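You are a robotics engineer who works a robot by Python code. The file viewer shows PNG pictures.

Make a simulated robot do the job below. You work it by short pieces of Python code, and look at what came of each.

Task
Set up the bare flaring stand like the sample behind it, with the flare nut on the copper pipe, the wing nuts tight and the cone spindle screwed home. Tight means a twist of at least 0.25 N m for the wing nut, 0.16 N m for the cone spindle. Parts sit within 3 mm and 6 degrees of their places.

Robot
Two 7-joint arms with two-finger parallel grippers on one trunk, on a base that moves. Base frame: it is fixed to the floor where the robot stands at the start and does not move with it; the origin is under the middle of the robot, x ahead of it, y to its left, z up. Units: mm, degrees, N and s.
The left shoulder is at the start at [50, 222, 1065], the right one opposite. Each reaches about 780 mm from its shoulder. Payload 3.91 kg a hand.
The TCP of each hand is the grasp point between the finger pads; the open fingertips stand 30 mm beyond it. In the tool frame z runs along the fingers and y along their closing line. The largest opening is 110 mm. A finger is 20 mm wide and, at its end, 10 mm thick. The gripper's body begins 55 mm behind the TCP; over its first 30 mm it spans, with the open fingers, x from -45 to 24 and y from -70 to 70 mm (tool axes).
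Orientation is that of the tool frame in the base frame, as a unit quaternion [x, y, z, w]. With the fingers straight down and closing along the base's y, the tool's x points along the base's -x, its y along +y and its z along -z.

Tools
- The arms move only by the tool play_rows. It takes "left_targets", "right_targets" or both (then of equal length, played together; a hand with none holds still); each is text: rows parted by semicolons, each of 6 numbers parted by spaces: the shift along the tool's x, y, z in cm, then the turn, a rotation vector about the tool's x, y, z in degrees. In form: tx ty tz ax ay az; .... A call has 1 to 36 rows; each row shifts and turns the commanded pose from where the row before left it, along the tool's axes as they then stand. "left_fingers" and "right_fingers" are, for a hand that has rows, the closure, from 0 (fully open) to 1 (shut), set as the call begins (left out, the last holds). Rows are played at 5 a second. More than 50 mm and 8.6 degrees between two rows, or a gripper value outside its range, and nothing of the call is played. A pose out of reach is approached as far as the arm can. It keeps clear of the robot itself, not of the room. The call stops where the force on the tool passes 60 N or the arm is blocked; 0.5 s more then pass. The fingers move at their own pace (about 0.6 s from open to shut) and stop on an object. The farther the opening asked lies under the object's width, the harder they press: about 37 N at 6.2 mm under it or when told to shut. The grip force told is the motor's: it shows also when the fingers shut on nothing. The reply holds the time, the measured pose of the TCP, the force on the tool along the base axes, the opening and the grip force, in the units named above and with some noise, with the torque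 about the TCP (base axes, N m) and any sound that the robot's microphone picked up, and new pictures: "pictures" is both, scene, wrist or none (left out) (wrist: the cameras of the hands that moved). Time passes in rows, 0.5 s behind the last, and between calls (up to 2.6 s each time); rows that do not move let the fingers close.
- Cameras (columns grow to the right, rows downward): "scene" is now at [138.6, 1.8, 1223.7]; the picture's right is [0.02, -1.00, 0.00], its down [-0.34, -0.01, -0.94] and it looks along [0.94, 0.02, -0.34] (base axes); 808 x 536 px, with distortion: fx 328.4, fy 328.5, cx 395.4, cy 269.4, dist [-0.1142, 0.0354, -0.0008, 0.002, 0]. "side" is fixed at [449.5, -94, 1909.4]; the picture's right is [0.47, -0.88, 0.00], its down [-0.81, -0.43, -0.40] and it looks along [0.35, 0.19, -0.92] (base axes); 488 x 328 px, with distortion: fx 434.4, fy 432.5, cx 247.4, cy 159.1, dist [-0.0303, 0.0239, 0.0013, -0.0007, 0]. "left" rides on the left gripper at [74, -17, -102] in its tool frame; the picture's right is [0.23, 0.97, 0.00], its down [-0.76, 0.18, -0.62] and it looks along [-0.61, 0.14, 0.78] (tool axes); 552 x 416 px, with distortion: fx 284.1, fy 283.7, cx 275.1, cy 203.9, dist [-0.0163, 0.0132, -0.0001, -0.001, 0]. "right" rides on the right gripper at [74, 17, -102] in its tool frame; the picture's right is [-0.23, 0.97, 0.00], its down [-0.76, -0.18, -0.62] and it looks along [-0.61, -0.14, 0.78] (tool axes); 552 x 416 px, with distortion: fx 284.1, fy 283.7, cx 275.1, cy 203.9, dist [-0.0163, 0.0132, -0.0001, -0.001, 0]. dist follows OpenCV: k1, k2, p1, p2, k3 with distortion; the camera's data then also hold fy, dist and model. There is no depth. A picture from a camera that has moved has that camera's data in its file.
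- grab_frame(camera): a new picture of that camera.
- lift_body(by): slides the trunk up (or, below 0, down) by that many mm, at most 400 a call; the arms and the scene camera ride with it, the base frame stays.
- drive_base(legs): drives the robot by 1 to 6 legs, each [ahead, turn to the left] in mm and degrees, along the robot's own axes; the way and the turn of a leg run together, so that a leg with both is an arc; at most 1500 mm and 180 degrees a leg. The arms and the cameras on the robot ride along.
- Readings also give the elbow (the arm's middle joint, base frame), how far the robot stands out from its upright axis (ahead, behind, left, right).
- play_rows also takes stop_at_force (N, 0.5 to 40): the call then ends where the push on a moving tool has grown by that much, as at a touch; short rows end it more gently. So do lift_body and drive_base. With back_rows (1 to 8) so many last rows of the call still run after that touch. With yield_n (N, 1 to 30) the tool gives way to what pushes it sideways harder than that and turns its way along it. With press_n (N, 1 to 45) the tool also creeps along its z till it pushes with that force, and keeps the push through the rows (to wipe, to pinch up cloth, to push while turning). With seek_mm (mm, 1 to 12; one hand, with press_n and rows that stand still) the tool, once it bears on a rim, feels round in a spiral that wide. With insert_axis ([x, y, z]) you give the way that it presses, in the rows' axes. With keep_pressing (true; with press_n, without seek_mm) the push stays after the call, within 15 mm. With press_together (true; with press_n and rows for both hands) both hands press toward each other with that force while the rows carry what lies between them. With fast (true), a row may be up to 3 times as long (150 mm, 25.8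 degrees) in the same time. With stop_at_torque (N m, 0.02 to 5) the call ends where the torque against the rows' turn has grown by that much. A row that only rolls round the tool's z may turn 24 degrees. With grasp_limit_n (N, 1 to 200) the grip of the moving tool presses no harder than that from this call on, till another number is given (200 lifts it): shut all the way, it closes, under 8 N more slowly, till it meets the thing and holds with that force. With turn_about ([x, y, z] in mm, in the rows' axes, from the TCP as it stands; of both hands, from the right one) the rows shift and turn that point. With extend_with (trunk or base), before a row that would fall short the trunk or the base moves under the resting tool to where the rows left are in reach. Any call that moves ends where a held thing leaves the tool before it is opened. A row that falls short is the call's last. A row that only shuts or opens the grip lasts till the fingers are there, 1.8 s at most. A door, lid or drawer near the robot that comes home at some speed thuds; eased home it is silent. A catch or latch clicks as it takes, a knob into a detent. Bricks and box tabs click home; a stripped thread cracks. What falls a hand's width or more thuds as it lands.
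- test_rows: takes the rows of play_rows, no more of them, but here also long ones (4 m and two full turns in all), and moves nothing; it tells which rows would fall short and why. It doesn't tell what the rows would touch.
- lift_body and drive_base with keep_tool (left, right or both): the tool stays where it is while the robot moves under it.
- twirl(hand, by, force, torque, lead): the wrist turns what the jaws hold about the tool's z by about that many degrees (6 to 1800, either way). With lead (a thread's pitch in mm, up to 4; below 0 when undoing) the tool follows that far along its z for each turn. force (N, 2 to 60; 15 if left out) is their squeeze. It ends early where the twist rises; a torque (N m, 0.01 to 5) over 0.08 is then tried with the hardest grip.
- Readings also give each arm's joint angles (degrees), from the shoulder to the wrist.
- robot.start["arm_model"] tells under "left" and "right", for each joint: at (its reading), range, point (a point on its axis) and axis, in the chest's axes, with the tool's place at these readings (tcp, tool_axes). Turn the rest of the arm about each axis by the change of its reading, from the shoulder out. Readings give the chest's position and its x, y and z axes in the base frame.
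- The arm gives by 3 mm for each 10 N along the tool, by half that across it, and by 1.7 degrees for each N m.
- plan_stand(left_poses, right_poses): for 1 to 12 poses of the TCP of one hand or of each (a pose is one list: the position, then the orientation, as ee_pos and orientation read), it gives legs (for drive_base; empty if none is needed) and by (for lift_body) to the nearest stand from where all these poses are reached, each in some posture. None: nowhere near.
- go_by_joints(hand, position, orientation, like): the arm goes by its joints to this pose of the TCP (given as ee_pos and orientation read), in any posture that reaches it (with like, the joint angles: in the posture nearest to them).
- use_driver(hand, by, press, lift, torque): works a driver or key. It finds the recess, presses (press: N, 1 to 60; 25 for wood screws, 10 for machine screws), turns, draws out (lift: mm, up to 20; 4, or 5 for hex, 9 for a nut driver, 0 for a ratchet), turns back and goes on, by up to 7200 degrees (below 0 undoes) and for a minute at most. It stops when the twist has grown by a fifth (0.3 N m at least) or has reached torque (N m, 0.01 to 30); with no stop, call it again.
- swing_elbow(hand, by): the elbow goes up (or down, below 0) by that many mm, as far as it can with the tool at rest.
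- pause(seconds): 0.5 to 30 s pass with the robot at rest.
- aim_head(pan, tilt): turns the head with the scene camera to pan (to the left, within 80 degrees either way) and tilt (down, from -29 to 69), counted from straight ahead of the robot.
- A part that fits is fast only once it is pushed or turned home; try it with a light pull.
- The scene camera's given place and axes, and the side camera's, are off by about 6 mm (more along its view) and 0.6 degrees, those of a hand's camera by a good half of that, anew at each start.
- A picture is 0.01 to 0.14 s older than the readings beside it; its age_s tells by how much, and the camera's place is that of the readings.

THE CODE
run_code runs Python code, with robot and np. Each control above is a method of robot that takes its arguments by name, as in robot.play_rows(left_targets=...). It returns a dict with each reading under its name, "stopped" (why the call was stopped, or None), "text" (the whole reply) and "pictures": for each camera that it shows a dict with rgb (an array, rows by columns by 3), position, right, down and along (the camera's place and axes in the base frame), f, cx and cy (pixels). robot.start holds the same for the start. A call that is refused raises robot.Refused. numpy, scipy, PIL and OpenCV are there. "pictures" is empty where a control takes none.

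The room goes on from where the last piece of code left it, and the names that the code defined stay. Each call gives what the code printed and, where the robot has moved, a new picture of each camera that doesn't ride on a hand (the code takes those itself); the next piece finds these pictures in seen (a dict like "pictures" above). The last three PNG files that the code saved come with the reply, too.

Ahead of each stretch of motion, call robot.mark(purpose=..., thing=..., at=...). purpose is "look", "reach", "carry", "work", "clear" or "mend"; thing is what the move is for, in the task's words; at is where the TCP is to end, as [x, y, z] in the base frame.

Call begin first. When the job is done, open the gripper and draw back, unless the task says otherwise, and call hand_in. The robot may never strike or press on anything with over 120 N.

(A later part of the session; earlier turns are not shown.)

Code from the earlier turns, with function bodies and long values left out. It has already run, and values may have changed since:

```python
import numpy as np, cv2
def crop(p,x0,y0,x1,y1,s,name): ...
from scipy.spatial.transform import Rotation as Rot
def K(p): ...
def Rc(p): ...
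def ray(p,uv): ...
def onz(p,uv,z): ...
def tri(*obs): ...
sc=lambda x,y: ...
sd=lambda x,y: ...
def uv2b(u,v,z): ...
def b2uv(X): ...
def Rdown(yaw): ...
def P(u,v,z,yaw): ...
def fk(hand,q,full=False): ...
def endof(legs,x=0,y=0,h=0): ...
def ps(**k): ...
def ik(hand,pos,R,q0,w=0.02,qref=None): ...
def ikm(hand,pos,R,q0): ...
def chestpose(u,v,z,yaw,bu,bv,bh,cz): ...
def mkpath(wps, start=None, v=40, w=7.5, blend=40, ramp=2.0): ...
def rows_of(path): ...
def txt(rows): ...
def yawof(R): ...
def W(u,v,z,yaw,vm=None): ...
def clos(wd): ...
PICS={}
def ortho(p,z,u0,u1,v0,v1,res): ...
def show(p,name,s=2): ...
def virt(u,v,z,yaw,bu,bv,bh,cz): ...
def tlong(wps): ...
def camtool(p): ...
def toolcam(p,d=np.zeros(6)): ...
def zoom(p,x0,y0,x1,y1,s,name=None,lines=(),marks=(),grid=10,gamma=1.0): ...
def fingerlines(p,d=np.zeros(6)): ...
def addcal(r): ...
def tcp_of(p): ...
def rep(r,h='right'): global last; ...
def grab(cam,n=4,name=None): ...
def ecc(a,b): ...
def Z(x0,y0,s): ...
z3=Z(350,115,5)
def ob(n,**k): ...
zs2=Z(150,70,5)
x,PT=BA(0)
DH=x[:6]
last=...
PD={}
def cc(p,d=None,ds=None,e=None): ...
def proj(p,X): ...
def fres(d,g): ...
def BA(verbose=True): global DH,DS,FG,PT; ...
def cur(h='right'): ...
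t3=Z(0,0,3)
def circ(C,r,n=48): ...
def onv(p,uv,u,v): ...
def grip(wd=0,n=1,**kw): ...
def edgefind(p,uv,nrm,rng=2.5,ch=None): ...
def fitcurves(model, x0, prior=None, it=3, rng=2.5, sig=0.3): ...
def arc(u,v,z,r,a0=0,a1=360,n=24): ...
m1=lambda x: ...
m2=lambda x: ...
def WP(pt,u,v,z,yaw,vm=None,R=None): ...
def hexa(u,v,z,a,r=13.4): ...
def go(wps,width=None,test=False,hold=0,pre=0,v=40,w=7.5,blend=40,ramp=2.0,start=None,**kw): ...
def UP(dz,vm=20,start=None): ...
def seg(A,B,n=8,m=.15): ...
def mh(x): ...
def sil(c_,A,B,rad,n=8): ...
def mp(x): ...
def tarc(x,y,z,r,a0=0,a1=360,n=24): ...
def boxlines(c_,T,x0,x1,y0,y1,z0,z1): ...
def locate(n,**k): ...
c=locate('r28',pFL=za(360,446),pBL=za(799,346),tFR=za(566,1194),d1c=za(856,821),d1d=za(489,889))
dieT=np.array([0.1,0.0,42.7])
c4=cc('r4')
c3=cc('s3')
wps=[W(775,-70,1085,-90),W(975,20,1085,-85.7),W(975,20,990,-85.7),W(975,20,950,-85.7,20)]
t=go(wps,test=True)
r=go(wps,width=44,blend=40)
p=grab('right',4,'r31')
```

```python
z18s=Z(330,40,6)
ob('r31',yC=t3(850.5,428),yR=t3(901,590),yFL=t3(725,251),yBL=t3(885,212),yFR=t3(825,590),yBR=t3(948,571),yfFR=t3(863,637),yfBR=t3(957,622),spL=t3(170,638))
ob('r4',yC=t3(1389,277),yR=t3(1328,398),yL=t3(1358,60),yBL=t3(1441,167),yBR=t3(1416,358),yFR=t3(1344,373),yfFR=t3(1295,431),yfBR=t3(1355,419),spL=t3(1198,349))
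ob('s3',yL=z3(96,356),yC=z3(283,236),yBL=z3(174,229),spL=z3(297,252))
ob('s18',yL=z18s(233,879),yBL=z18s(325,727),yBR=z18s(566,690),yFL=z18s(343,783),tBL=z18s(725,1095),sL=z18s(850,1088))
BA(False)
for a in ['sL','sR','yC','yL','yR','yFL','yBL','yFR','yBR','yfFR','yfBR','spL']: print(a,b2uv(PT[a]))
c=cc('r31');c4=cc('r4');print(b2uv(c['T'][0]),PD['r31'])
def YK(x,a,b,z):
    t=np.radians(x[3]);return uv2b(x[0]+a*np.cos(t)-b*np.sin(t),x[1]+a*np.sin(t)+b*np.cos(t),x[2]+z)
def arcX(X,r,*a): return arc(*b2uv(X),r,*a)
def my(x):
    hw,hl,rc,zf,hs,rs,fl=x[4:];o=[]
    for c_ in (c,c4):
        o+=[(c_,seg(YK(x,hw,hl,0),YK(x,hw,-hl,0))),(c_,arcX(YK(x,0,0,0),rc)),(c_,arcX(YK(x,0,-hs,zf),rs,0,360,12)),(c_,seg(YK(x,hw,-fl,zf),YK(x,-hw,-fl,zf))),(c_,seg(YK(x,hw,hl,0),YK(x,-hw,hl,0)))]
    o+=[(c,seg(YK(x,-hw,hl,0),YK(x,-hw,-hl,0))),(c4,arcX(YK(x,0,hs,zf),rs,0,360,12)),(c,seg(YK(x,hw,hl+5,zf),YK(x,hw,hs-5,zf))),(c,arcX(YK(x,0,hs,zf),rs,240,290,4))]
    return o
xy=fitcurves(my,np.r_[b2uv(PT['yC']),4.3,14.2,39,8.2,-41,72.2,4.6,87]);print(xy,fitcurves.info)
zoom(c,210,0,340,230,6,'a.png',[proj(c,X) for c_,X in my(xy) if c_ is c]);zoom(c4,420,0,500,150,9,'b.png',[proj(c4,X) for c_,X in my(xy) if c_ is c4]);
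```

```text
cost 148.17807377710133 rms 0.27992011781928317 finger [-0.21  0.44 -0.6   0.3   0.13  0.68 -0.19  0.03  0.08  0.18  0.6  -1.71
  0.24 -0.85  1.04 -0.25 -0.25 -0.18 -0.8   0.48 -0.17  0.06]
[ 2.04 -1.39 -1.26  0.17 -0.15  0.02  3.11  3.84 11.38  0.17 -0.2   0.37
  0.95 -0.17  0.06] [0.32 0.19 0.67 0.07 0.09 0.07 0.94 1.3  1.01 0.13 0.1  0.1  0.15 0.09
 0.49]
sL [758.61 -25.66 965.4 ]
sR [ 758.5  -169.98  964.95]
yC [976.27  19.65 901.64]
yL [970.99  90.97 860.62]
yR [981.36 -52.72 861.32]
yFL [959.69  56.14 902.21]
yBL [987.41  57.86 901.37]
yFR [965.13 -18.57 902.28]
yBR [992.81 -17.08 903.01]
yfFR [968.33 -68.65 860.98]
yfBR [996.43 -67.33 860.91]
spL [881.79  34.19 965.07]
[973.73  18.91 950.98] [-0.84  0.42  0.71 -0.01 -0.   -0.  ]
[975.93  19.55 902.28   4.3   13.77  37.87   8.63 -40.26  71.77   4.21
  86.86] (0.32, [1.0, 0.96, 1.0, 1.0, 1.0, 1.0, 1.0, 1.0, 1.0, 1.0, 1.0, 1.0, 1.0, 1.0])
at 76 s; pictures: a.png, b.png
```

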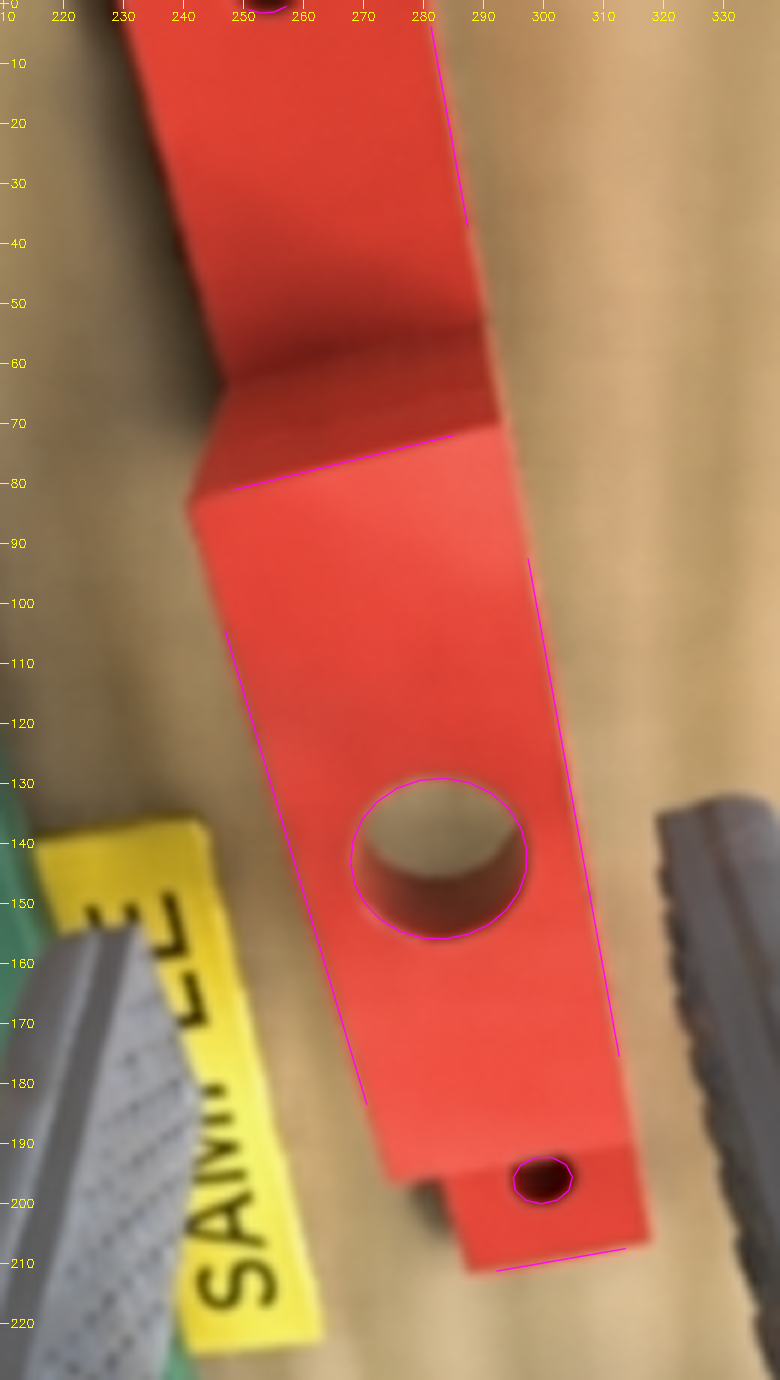

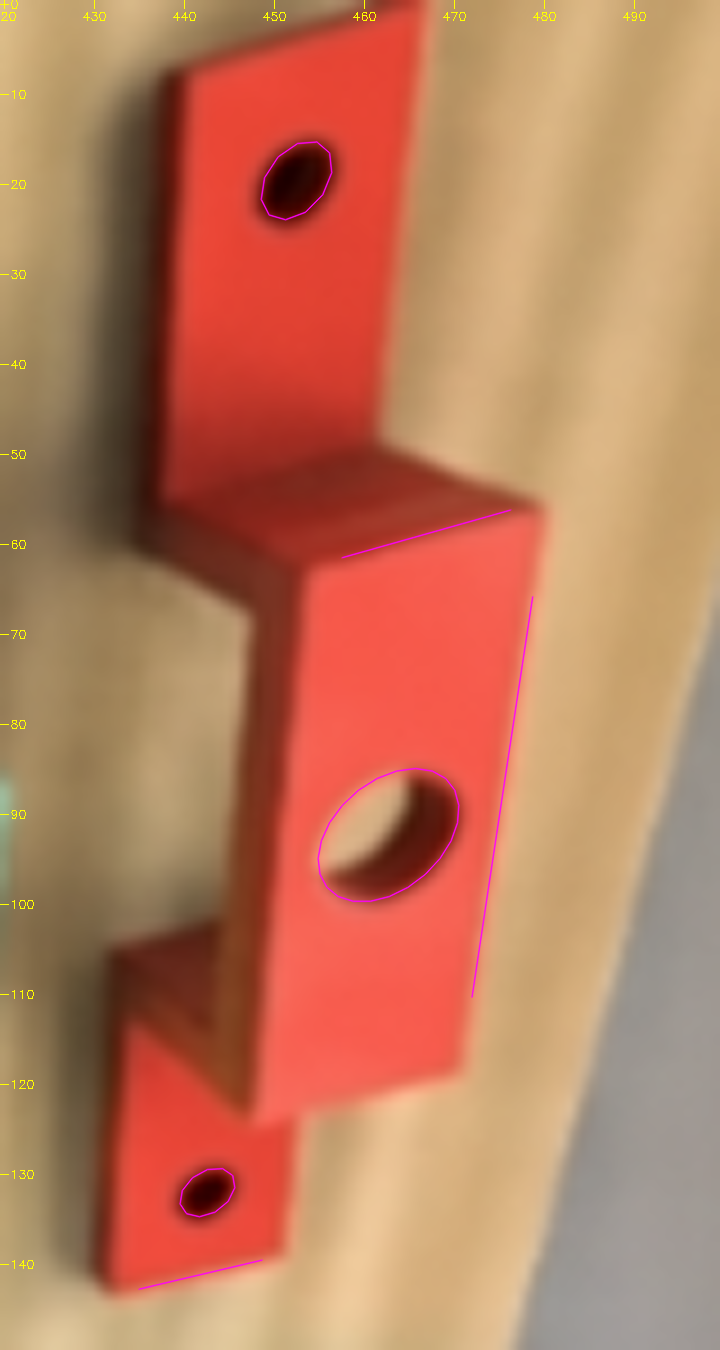

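```python
r=go([W(975.9,19.55,937,-85.7,12),W(975.9,19.55,917,-85.7,10)],start=c['T'],blend=6)
grab('right',3,'r32')
r=grip();grab('right',4,'r33')
assert 24<r['right_grip_width']<30
robot.mark(purpose="carry",thing="red yoke",at=list(uv2b(758.6,-97.8,1001)))
p0=b2uv(cur()[0])
wps=[W(p0[0],p0[1],950,-85.7,25),W(p0[0],p0[1],1112,-85.7),W(758.6,-97.8,1112,-90),W(758.6,-97.8,1040,-90,20)]
t=go(wps,test=True,blend=45);assert 'every row' in t['text']
r=go(wps,blend=45)
p=grab('right',4,'r34');zoom(p,190,0,370,255,5,'a.png');grab('scene',6,'s19');zoom(PICS['s19'],430,120,620,290,8,'b.png',gamma=.8);zoom(PICS['r33'],190,0,370,255,5,'c.png');
```

```text
t 77.3 uvz [977.35  20.53 916.34] read-cam [ 0.22 -0.18 -0.34] yaw -85.81 zax [-0.34 -0.1 ] F [-0.67 -0.09  0.5 ] T [-0.02 -0.02  0.  ] w 43.6 gf 0.1 q [75.0, 53.7, -80.8, 78.5, -97.9, 85.6, -43.8] chest [313.0, 228.9, 1178.8] stopped None
   > right joints allow a turn about the tool's z of: [210.0, -120.0]
t 77.8 uvz [977.56  20.27 916.91] read-cam [ 0.15 -0.4   0.19] yaw -85.80 zax [ 0.01 -0.21] F [-1.48  0.3   1.2 ] T [-0.03  0.    0.06] w 27.6 gf 37.2 q [75.0, 53.9, -80.8, 79.0, -98.2, 85.5, -43.5] chest [312.8, 229.0, 1178.8] stopped None
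   > right_mean force: [-0.96, -0.08, 0.59]
   > right joints allow a turn about the tool's z of: [210.0, -120.0]
16 every row is in reach
t 81.4 uvz [ 758.53  -98.53 1038.21] read-cam [-0.31  0.74 -0.51] yaw -89.56 zax [ 0.15 -0.12] F [ 0.19  0.25 -3.6 ] T [ 0.    0.03 -0.02] w 27.9 gf 36.2 q [88.9, 100.1, -76.9, 137.2, -81.2, 98.0, -26.8] chest [313.7, 228.9, 1180.2] stopped None
   > right joints allow a turn about the tool's z of: [200.0, -140.0]
at 81 s; pictures: scene, side, a.png, b.png, c.png
```

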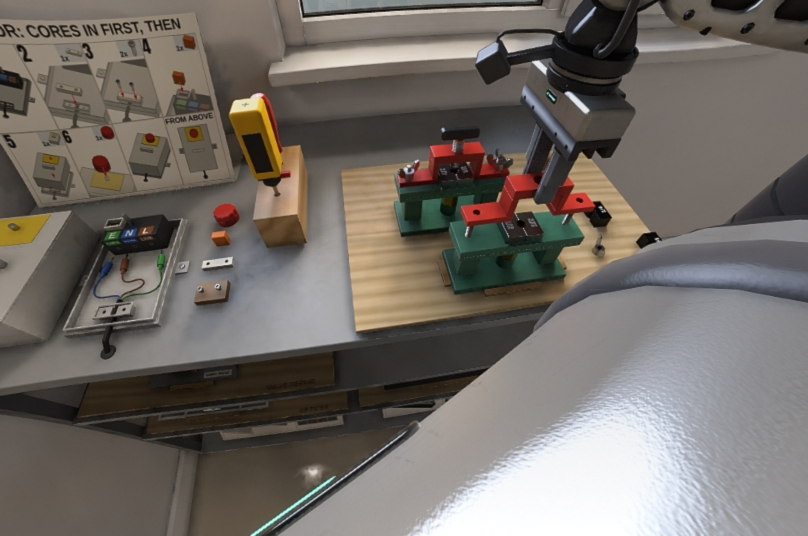

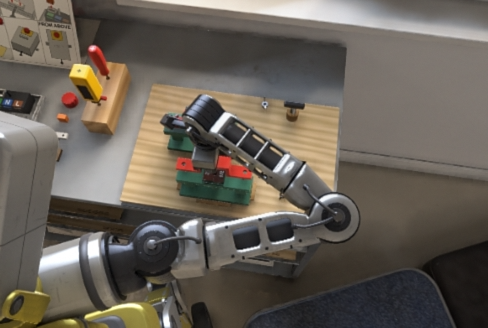

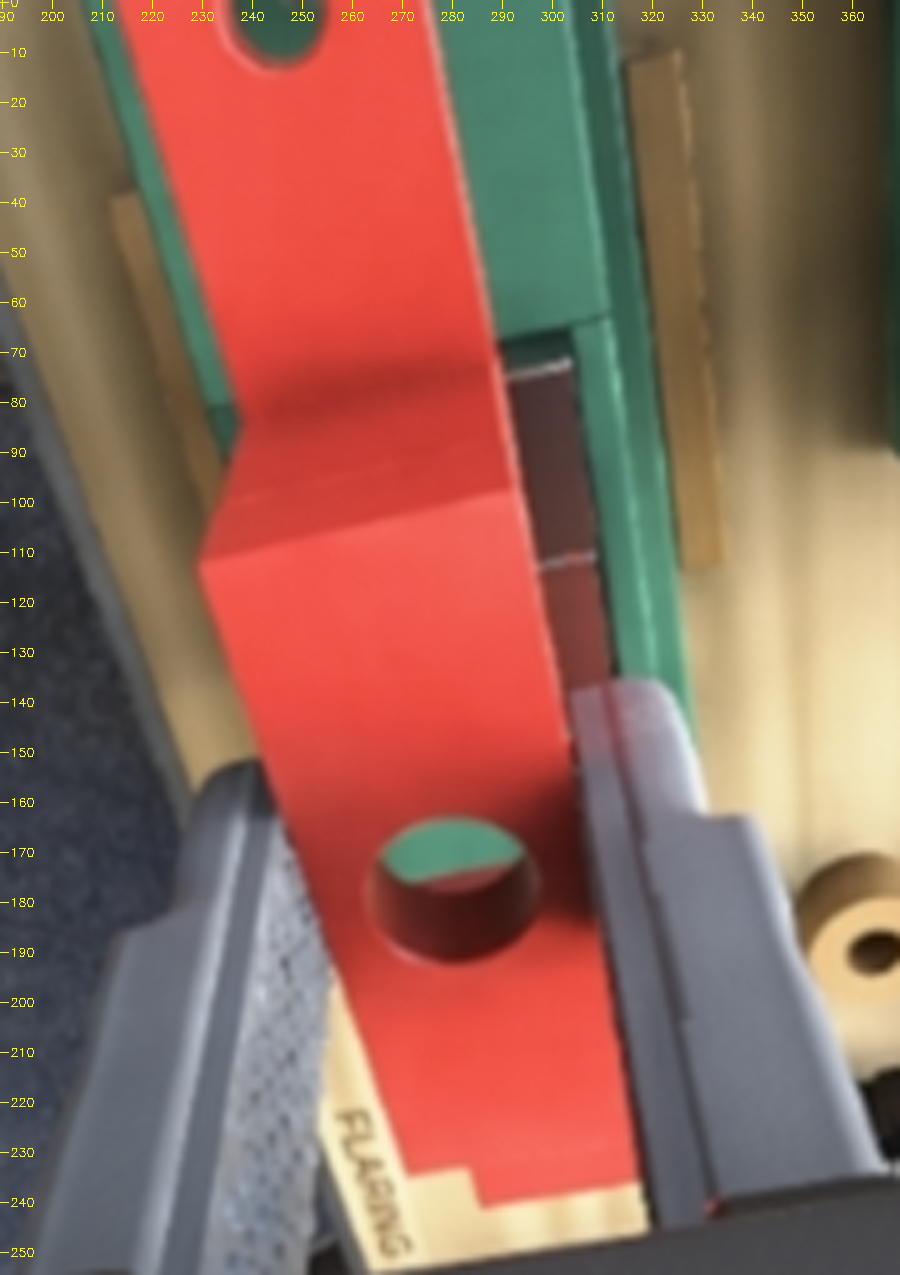

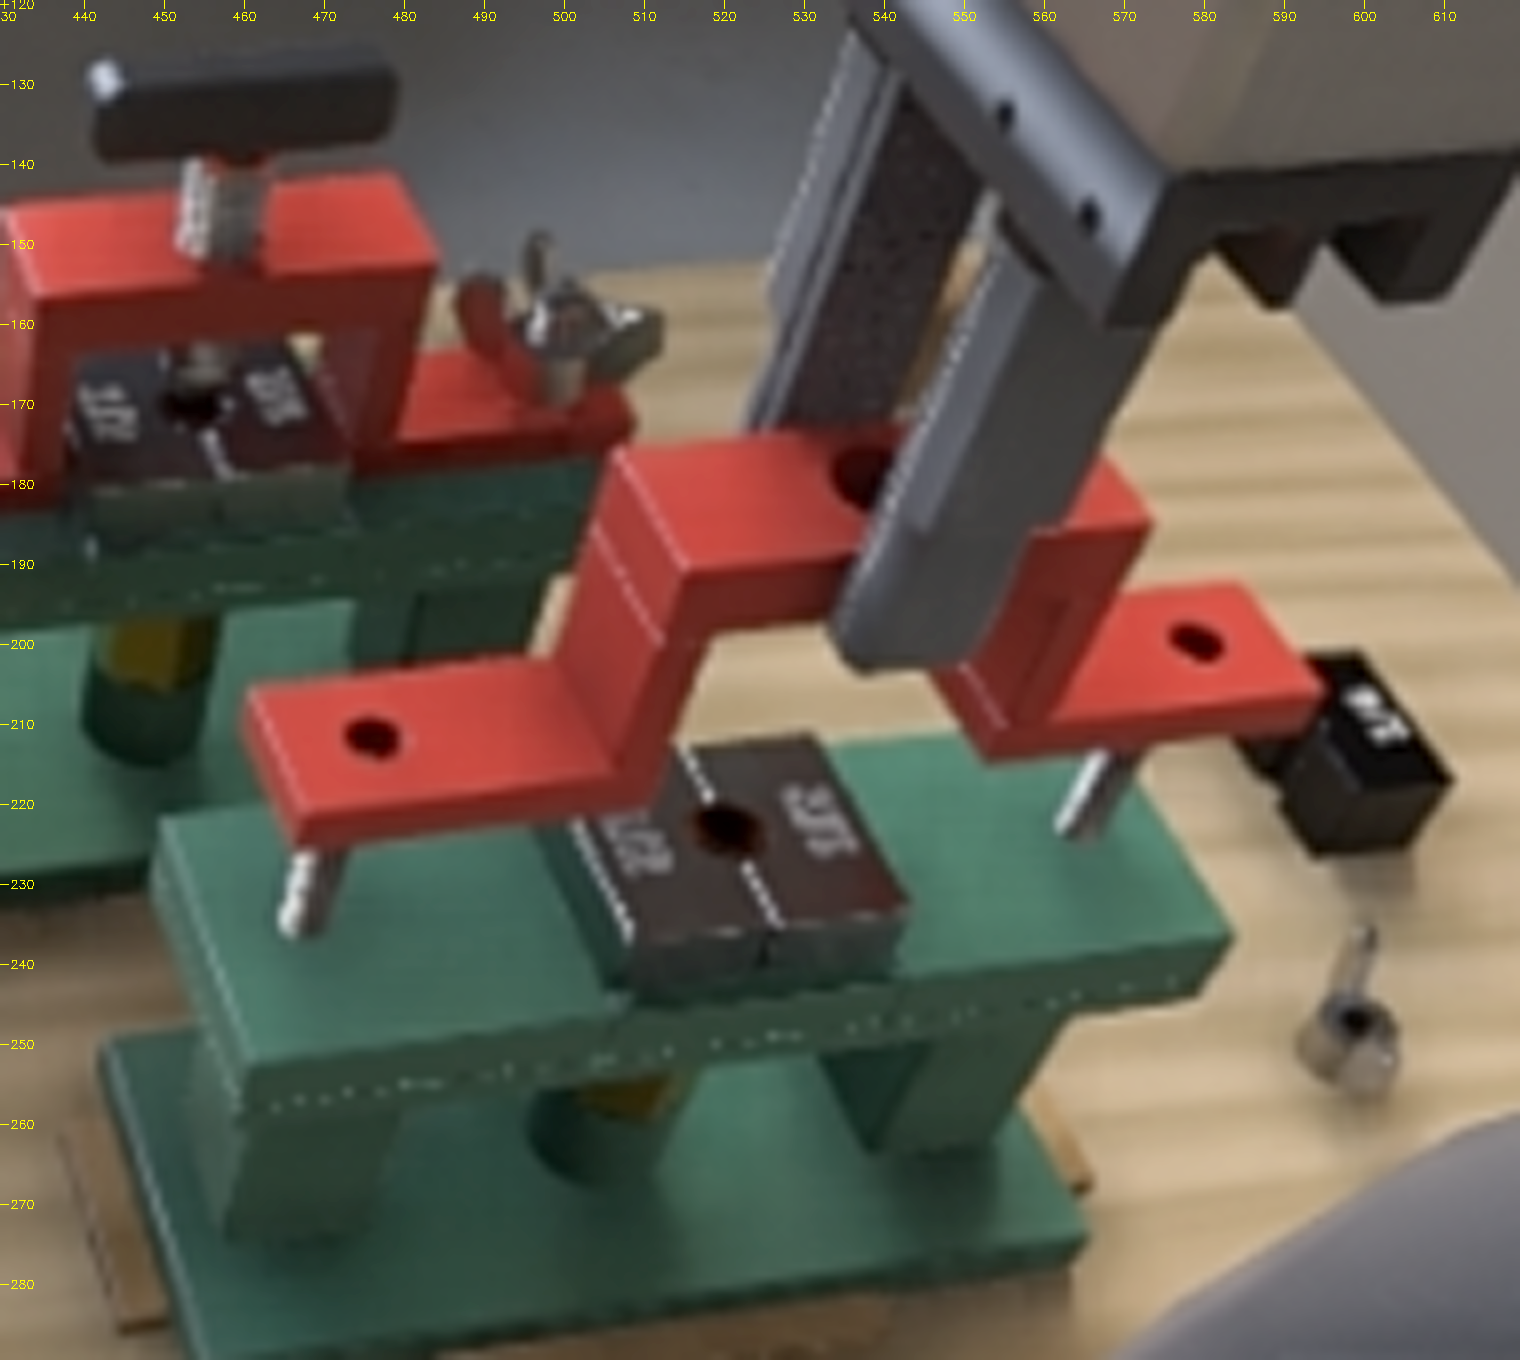

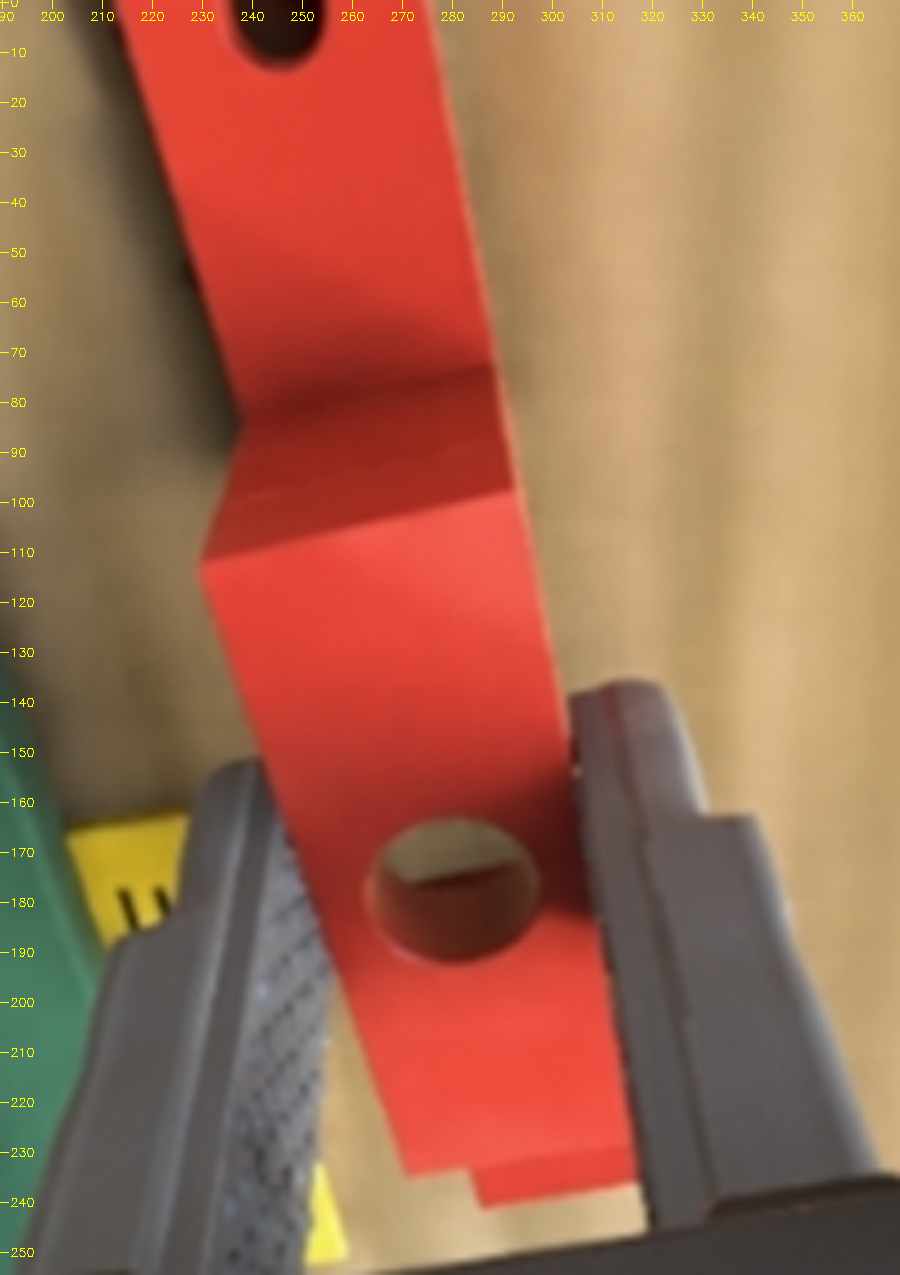

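```python
zy=Z(190,0,5);z19=Z(430,120,8)
ct=toolcam(PICS['r34'],DH);ct3=toolcam(PICS['r33'],DH)
def YT(x,a,b,z): return np.array(x[:3])+Rot.from_rotvec(np.radians(x[3:6])).apply([b,a,-z])
def YTarc(x,b,z,r,a0=0,a1=360,n=20): return np.array([YT(x,r*np.sin(t),b+r*np.cos(t),z) for t in np.radians(np.linspace(a0,a1,n))])
def myt(x):
    hw,hl,rc,zf,hs,rs,fl=x[6:];o=[]
    for c_ in (ct,ct3):
        o+=[(c_,seg(YT(x,hw,hl,0),YT(x,hw,15,0))),(c_,seg(YT(x,-hw,hl,0),YT(x,-hw,-hl,0))),(c_,YTarc(x,0,0,rc)),(c_,seg(YT(x,hw,-fl,zf),YT(x,-hw,-fl,zf),4)),(c_,seg(YT(x,hw,hl,0),YT(x,-hw,hl,0))),
            (c_,seg(YT(x,hw,hl,zf),YT(x,hw,hs+3,zf))),(c_,seg(YT(x,-hw,hl,zf),YT(x,-hw,hs+3,zf))),(c_,YTarc(x,hs,zf,rs,95,275,10)),(c_,seg(YT(x,-hw,-hl,0),YT(x,-hw+6,-hl,0),3,.3))]
    return o
xt=fitcurves(myt,[-.6,0,14.5,0,0,0,13.9,37.8,8.6,-40.3,72,4.4,87],prior=[3,1,1,.5,.5,.5,.3,.3,.3,.5,.1,.3,.3]);print(xt,fitcurves.info)
s19=locate('s19',tFR=z19(1238,936),tFL=z19(245,1064),tBL=z19(158,817),w2=z19(1355,1020))
c=locate('r34',pBL=zy(575,324),hold=zy(876,952))
# stand edges, fitted in earlier pictures and then used to place this one
def ST(x,a,b,z):
    t=np.radians(x[3]);return uv2b(x[0]+a*np.cos(t)-b*np.sin(t),x[1]+a*np.sin(t)+b*np.cos(t),x[2]+z)
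P_,R_=c['T']
for nm,b,uv in [('L',72,z19(372,738)),('R',-72,z19(1197,642))]:
    X=P_+R_.apply(YT(xt,0,b,-40.3));print(nm,b2uv(X),'scene',b2uv(onz(s19,uv,X[2])),'stud',b2uv(PT['s'+nm]))
zoom(c,220,0,275,30,20,'a.png',[proj(c,arcX(PT['sL'],4)),proj(ct,YTarc(xt,72,xt[9],xt[11]))],gamma=.7)
show(c,'b.png',2)
for a in ['tFL','tFR','tBL','tBR','pFL','pFR','pBL','pBR']: print(a,b2uv(PT[a]))
```

```text
[ -1.15   0.22  14.77   0.43   0.03  -0.1   14.04  37.63   8.63 -41.08
  71.99   4.79  87.  ] (0.38, [1.0, 1.0, 0.95, 1.0, 1.0, 1.0, 1.0, 0.9, 1.0, 1.0, 1.0, 0.9, 1.0, 1.0, 1.0, 1.0, 0.8, 1.0])
s19 corr [-0.02 -0.27 -0.38] res [-0.18 -0.04  0.13  0.03  0.17 -0.08 -0.09  0.18] 
r34 corr [-0.86 -0.91  0.04] res [-0.34  0.28  0.46 -0.3 ] [ 757.67  -99.43 1038.25]
L [756.99 -28.68 983.07] scene [756.61 -28.36 983.07] stud [758.61 -25.66 965.4 ]
R [ 758.49 -172.67  983.29] scene [ 757.24 -171.81  983.29] stud [ 758.5  -169.98  964.95]
tFL [731.23  -8.   937.27]
tFR [ 730.74 -187.87  937.03]
tBL [786.92  -8.14 937.33]
tBR [ 786.   -188.22  936.39]
pFL [736.65 -72.15 937.49]
pFR [ 736.17 -124.28  937.44]
pBL [781.57 -72.16 937.55]
pBR [ 781.24 -124.26  937.37]
at 81 s; pictures: a.png, b.png
```

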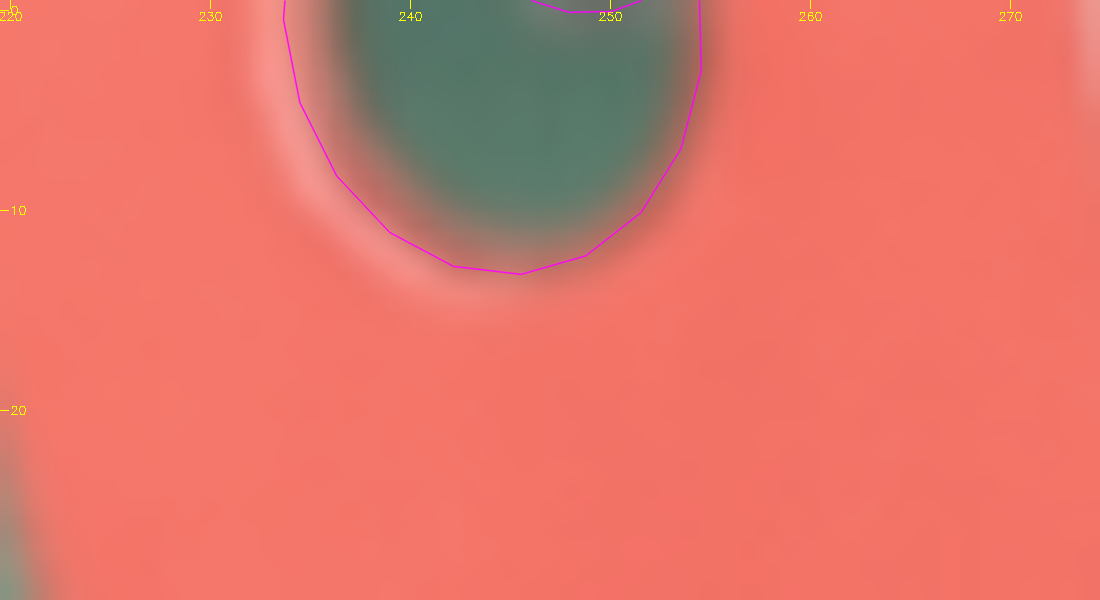

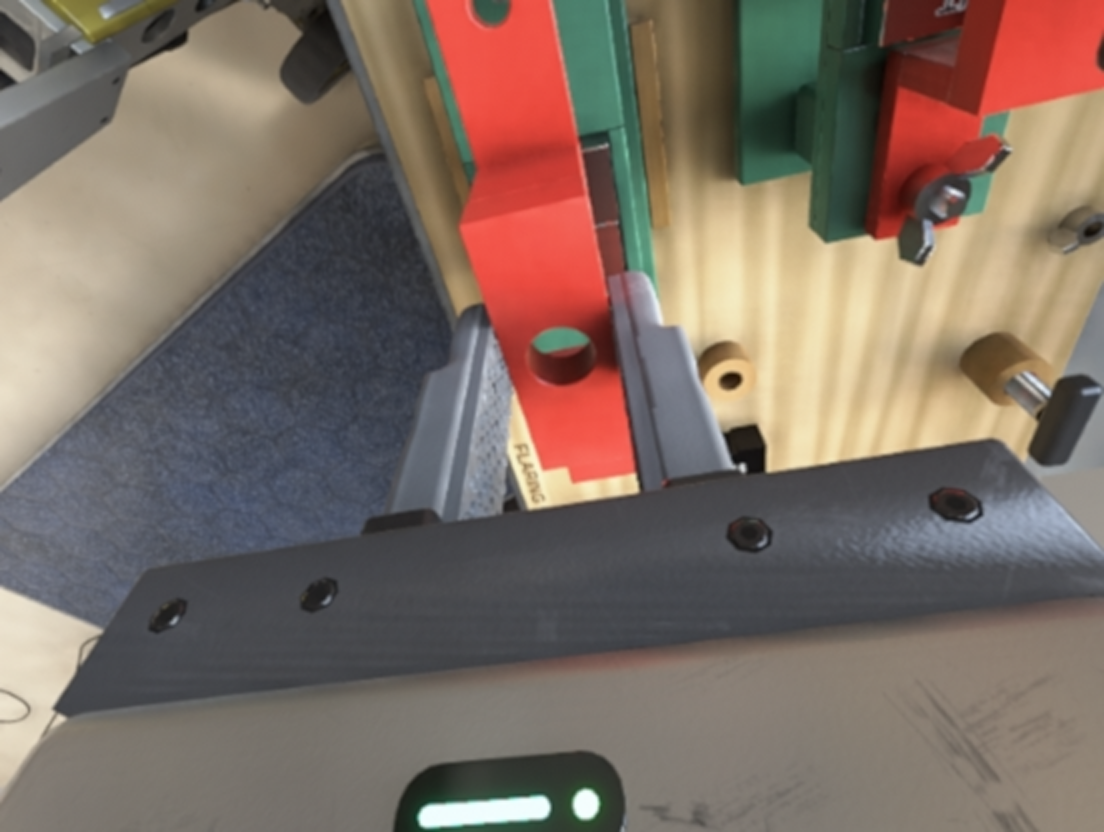

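```python
yT=YT(xt,0,0,-48.5);B=P_+R_.apply(yT);print(b2uv(B))
R2=Rot.from_euler('z',-0.66,degrees=True)*R_
r=go([WP(yT,758.75,-98.05,970,0,3,R2),WP(yT,758.75,-98.05,958,0,3,R2),WP(yT,758.75,-98.05,935,0,4,R2)],start=c['T'],stop_at_force=5,ramp=1,blend=1.5)
p=grab('right',4,'r35');zoom(p,190,0,370,255,5,'a.png');grab('scene',6,'s20');zoom(PICS['s20'],430,120,620,290,8,'b.png',gamma=.8);
```

```text
[ 757.7  -100.69  974.98]
t 84.6 uvz [ 759.64  -95.39 1002.08] read-cam [ 0.97 -0.38 -0.38] yaw -90.55 zax [ 0.14 -0.01] F [-0.03 -0.09 -2.7 ] T [ 0.09 -0.01  0.08] w 27.9 gf 37.1 q [85.7, 100.2, -82.2, 137.8, -87.0, 91.8, -25.8] chest [314.3, 229.9, 1177.0] stopped stopped in row 13 (right hand): the force on the tool changed by as much as was asked; the commanded pose now lies on the row's line, as far along as the tool got
   > right joints allow a turn about the tool's z of: [190.0, -140.0]
   > stopped in row 13 (right hand): the force on the tool changed by as much as was asked; the commanded pose now lies on the row's line, as far along as the tool got
at 85 s; pictures: scene, side, a.png, b.png
```

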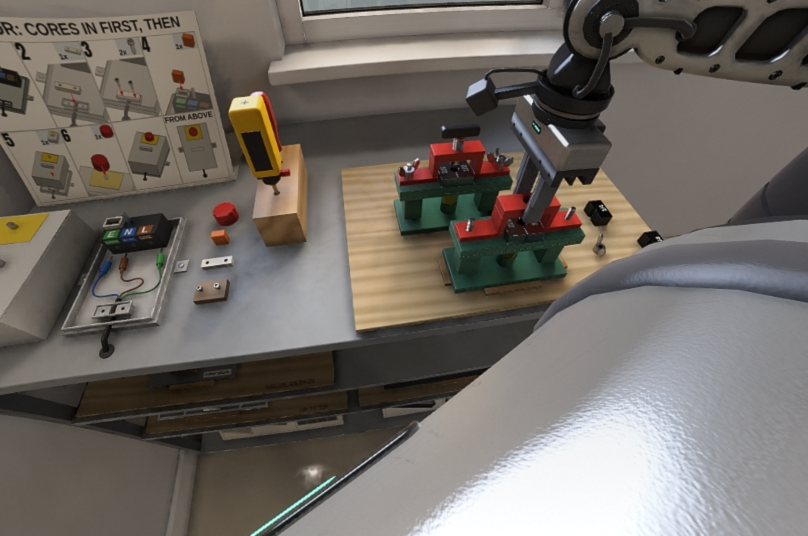

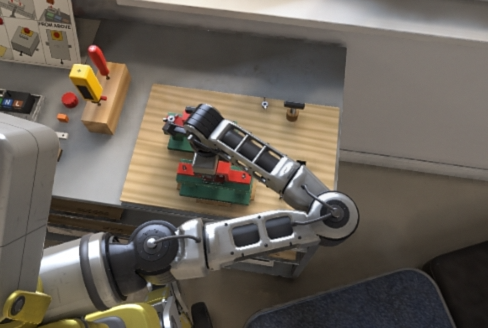

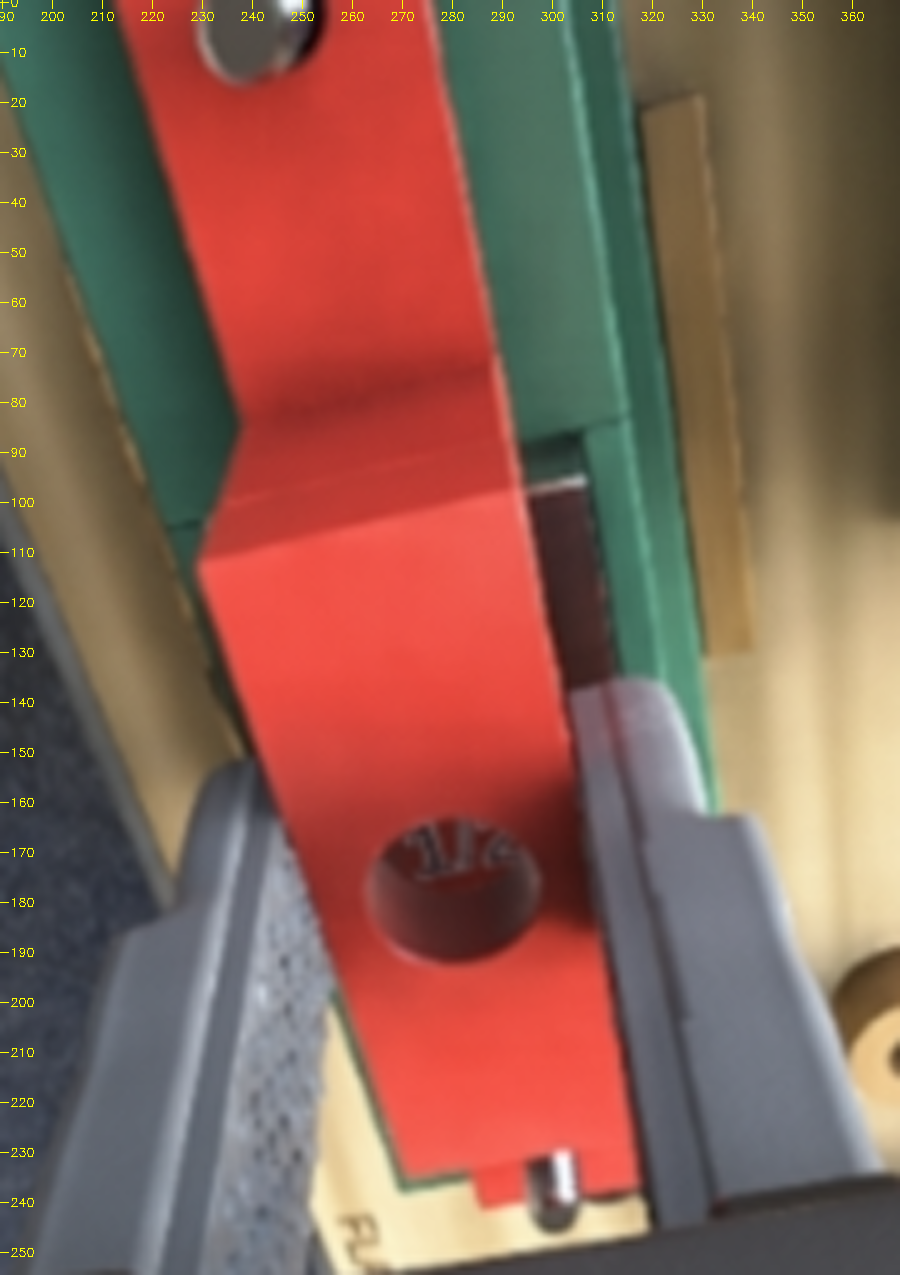

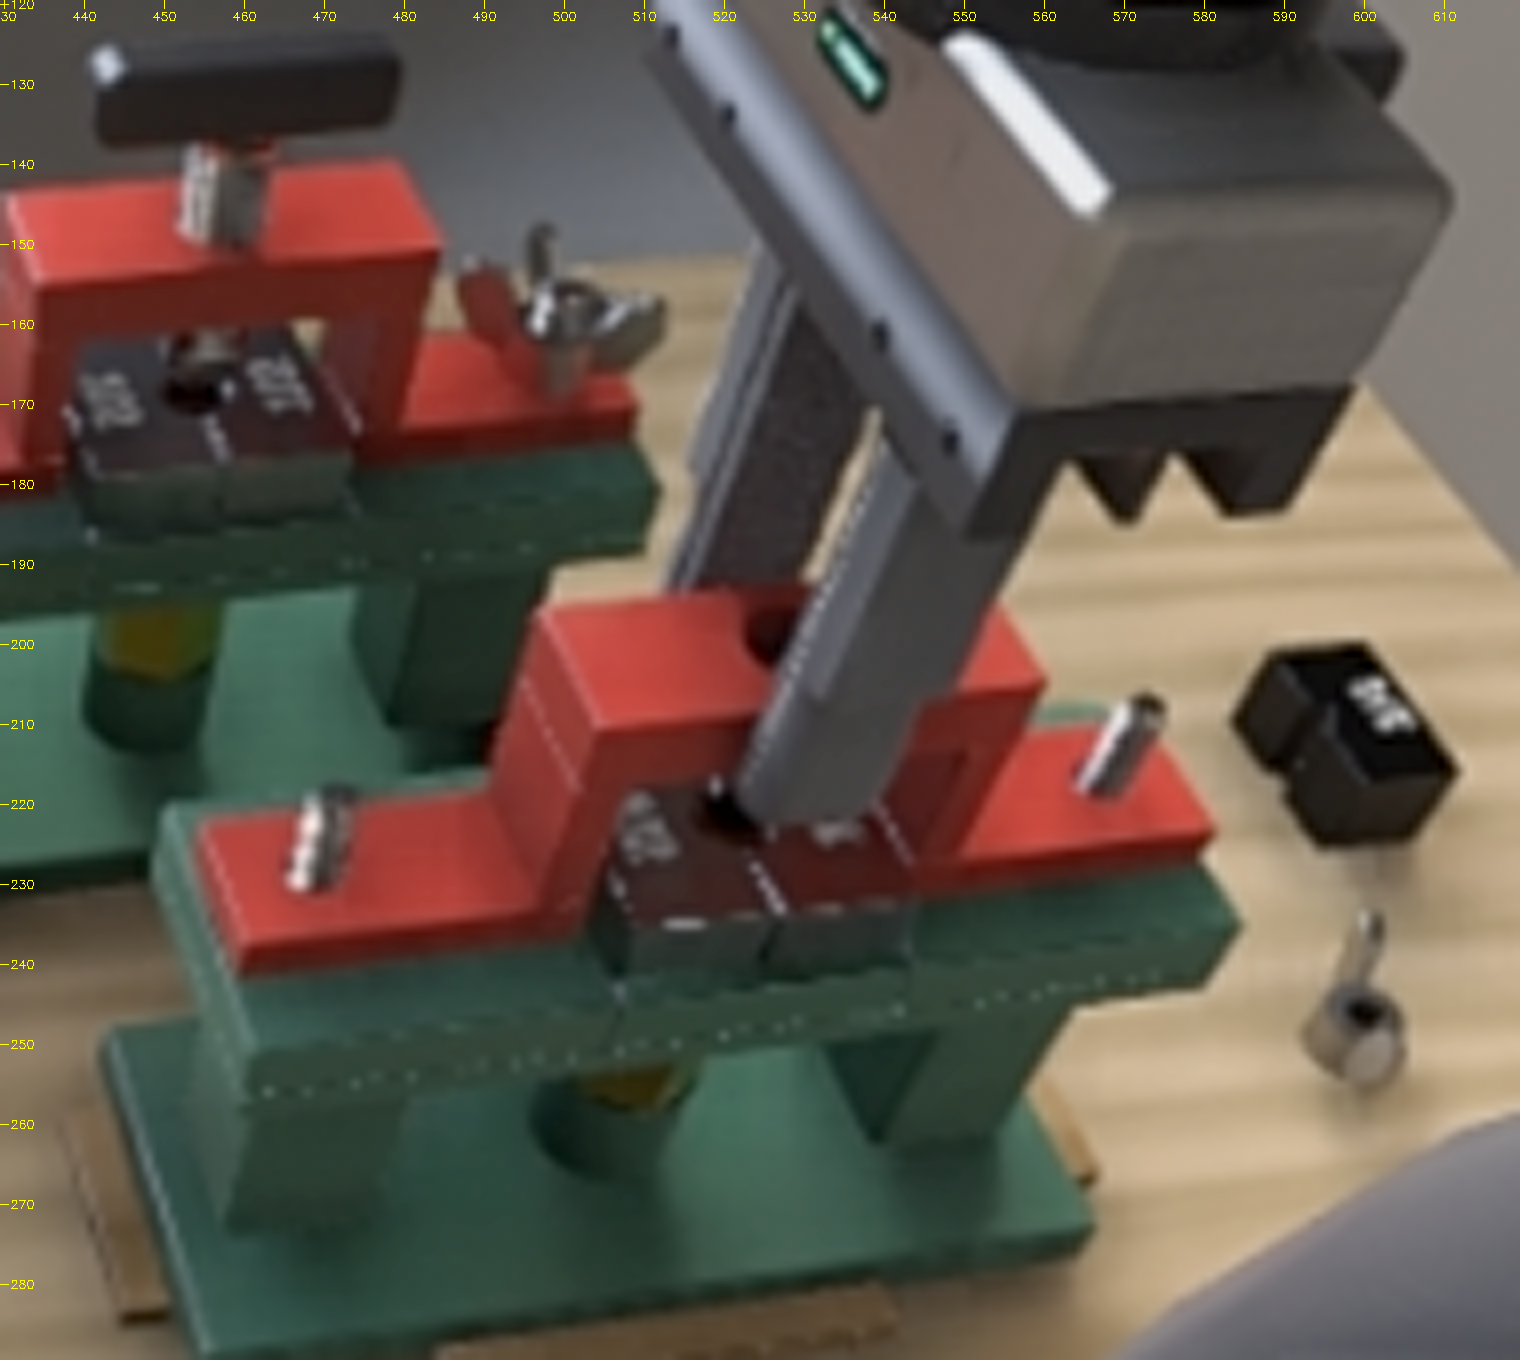

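```python
zc13=Z(45,10,6);z7b=Z(30,20,7)
X,e=tri((cc('r13'),zc13(68,438)),(cc('r7'),z7b(1043,980)));print('tip',b2uv(X),e,b2uv(PT['w2']))
X2,e=tri((cc('r13'),zc13(148,428)),(cc('r7'),z7b(1103,983)));print('top inner',b2uv(X2),e)
zt=X[2];A=b2uv(onz(cc('r13'),zc13(68,438),zt));B=b2uv(onz(cc('r13'),zc13(490,390),zt));print(A,B,np.degrees(np.arctan2(*(B-A)[1::-1])),np.linalg.norm(B-A))
xw=fitcurves(lambda x:[(cc('r13'),arc(x[0],x[1],PT['w2'][2],x[2])),(cc('r13'),arc(x[0],x[1],PT['w2'][2],x[3],20,140)),(cc('r13'),arc(x[0],x[1],PT['w2'][2],x[3],200,320))],np.r_[b2uv(PT['w2'])[:2],4.2,8.5]);print(xw)
for v_,y0 in ((-170,30),(-26,60)):
    print(tlong([UP(40),W(760,-269,1030,-12),W(760,-269,884,-12),W(760,-269,1040,-12),W(758.6,v_,1040,y0)]+[W(758.6,v_,990,y0-a) for a in range(0,331,30)]))
```

```text
tip [ 742.52 -262.42  872.06] [0.1721388065744812, 0.17213880657466213] [ 759.93 -269.7   861.81]
top inner [ 748.94 -265.04  871.2 ] [0.05855956847526692, 0.05855956847516201]
[ 742.72 -262.36  872.06] [ 777.74 -277.14  872.06] -22.87517635637092 38.01089832934598
[ 759.79 -269.75    4.16    8.52]
every row is in reach
every row is in reach
at 85 s; pictures: scene, side
```

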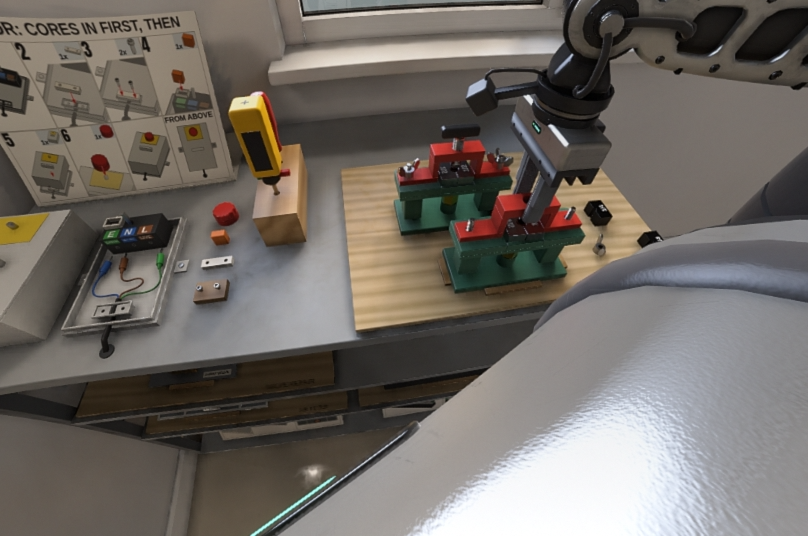

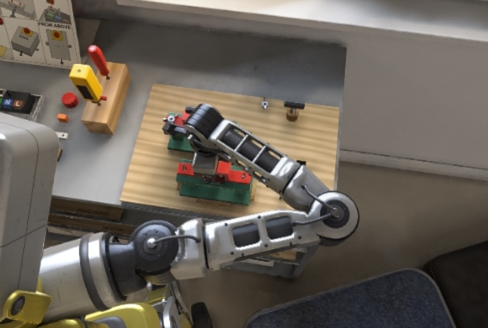

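```python
robot.mark(purpose="clear",thing="red yoke",at=list(uv2b(759,-97,1034)))
r=go([UP(32)],width=38,pre=1);grab('right',4,'r36')
robot.mark(purpose="reach",thing="wing nut",at=list(uv2b(759.8,-269.7,884)))
r=go([W(759.8,-269.7,1040,-40),W(759.8,-269.7,960,-23,30),W(759.8,-269.7,916,-23,20)],width=30,blend=50)
p=grab('right',4,'r37');grab('scene',6,'s21');zoom(p,200,80,360,220,8,'a.png');zoom(PICS['r36'],190,0,370,255,5,'b.png');zoom(PICS['s21'],430,120,620,290,8,'c.png',gamma=.8);
```

```text
t 86.0 uvz [ 759.45  -97.09 1033.76] read-cam [ 0.76 -0.45 -0.16] yaw -90.59 zax [ 0.13 -0.07] F [-0.53  0.61  1.6 ] T [-0.03 -0.01  0.02] w 37.9 gf 0.0 q [88.5, 99.5, -76.9, 136.9, -81.4, 97.8, -25.5] chest [314.2, 229.9, 1177.0] stopped None
   > right joints allow a turn about the tool's z of: [190.0, -140.0]
t 89.0 uvz [ 759.93 -269.77  916.69] read-cam [ 0.16 -0.22  0.01] yaw -22.76 zax [-0.2   0.14] F [-0.24  0.83  0.  ] T [ 0.03 -0.01  0.01] w 29.8 gf 0.0 q [89.4, 123.2, -104.2, 119.6, -97.0, 77.2, -134.1] chest [314.1, 229.9, 1176.5] stopped None
   > right joints allow a turn about the tool's z of: [310.0, -30.0]
at 89 s; pictures: scene, side, a.png, b.png, c.png
```

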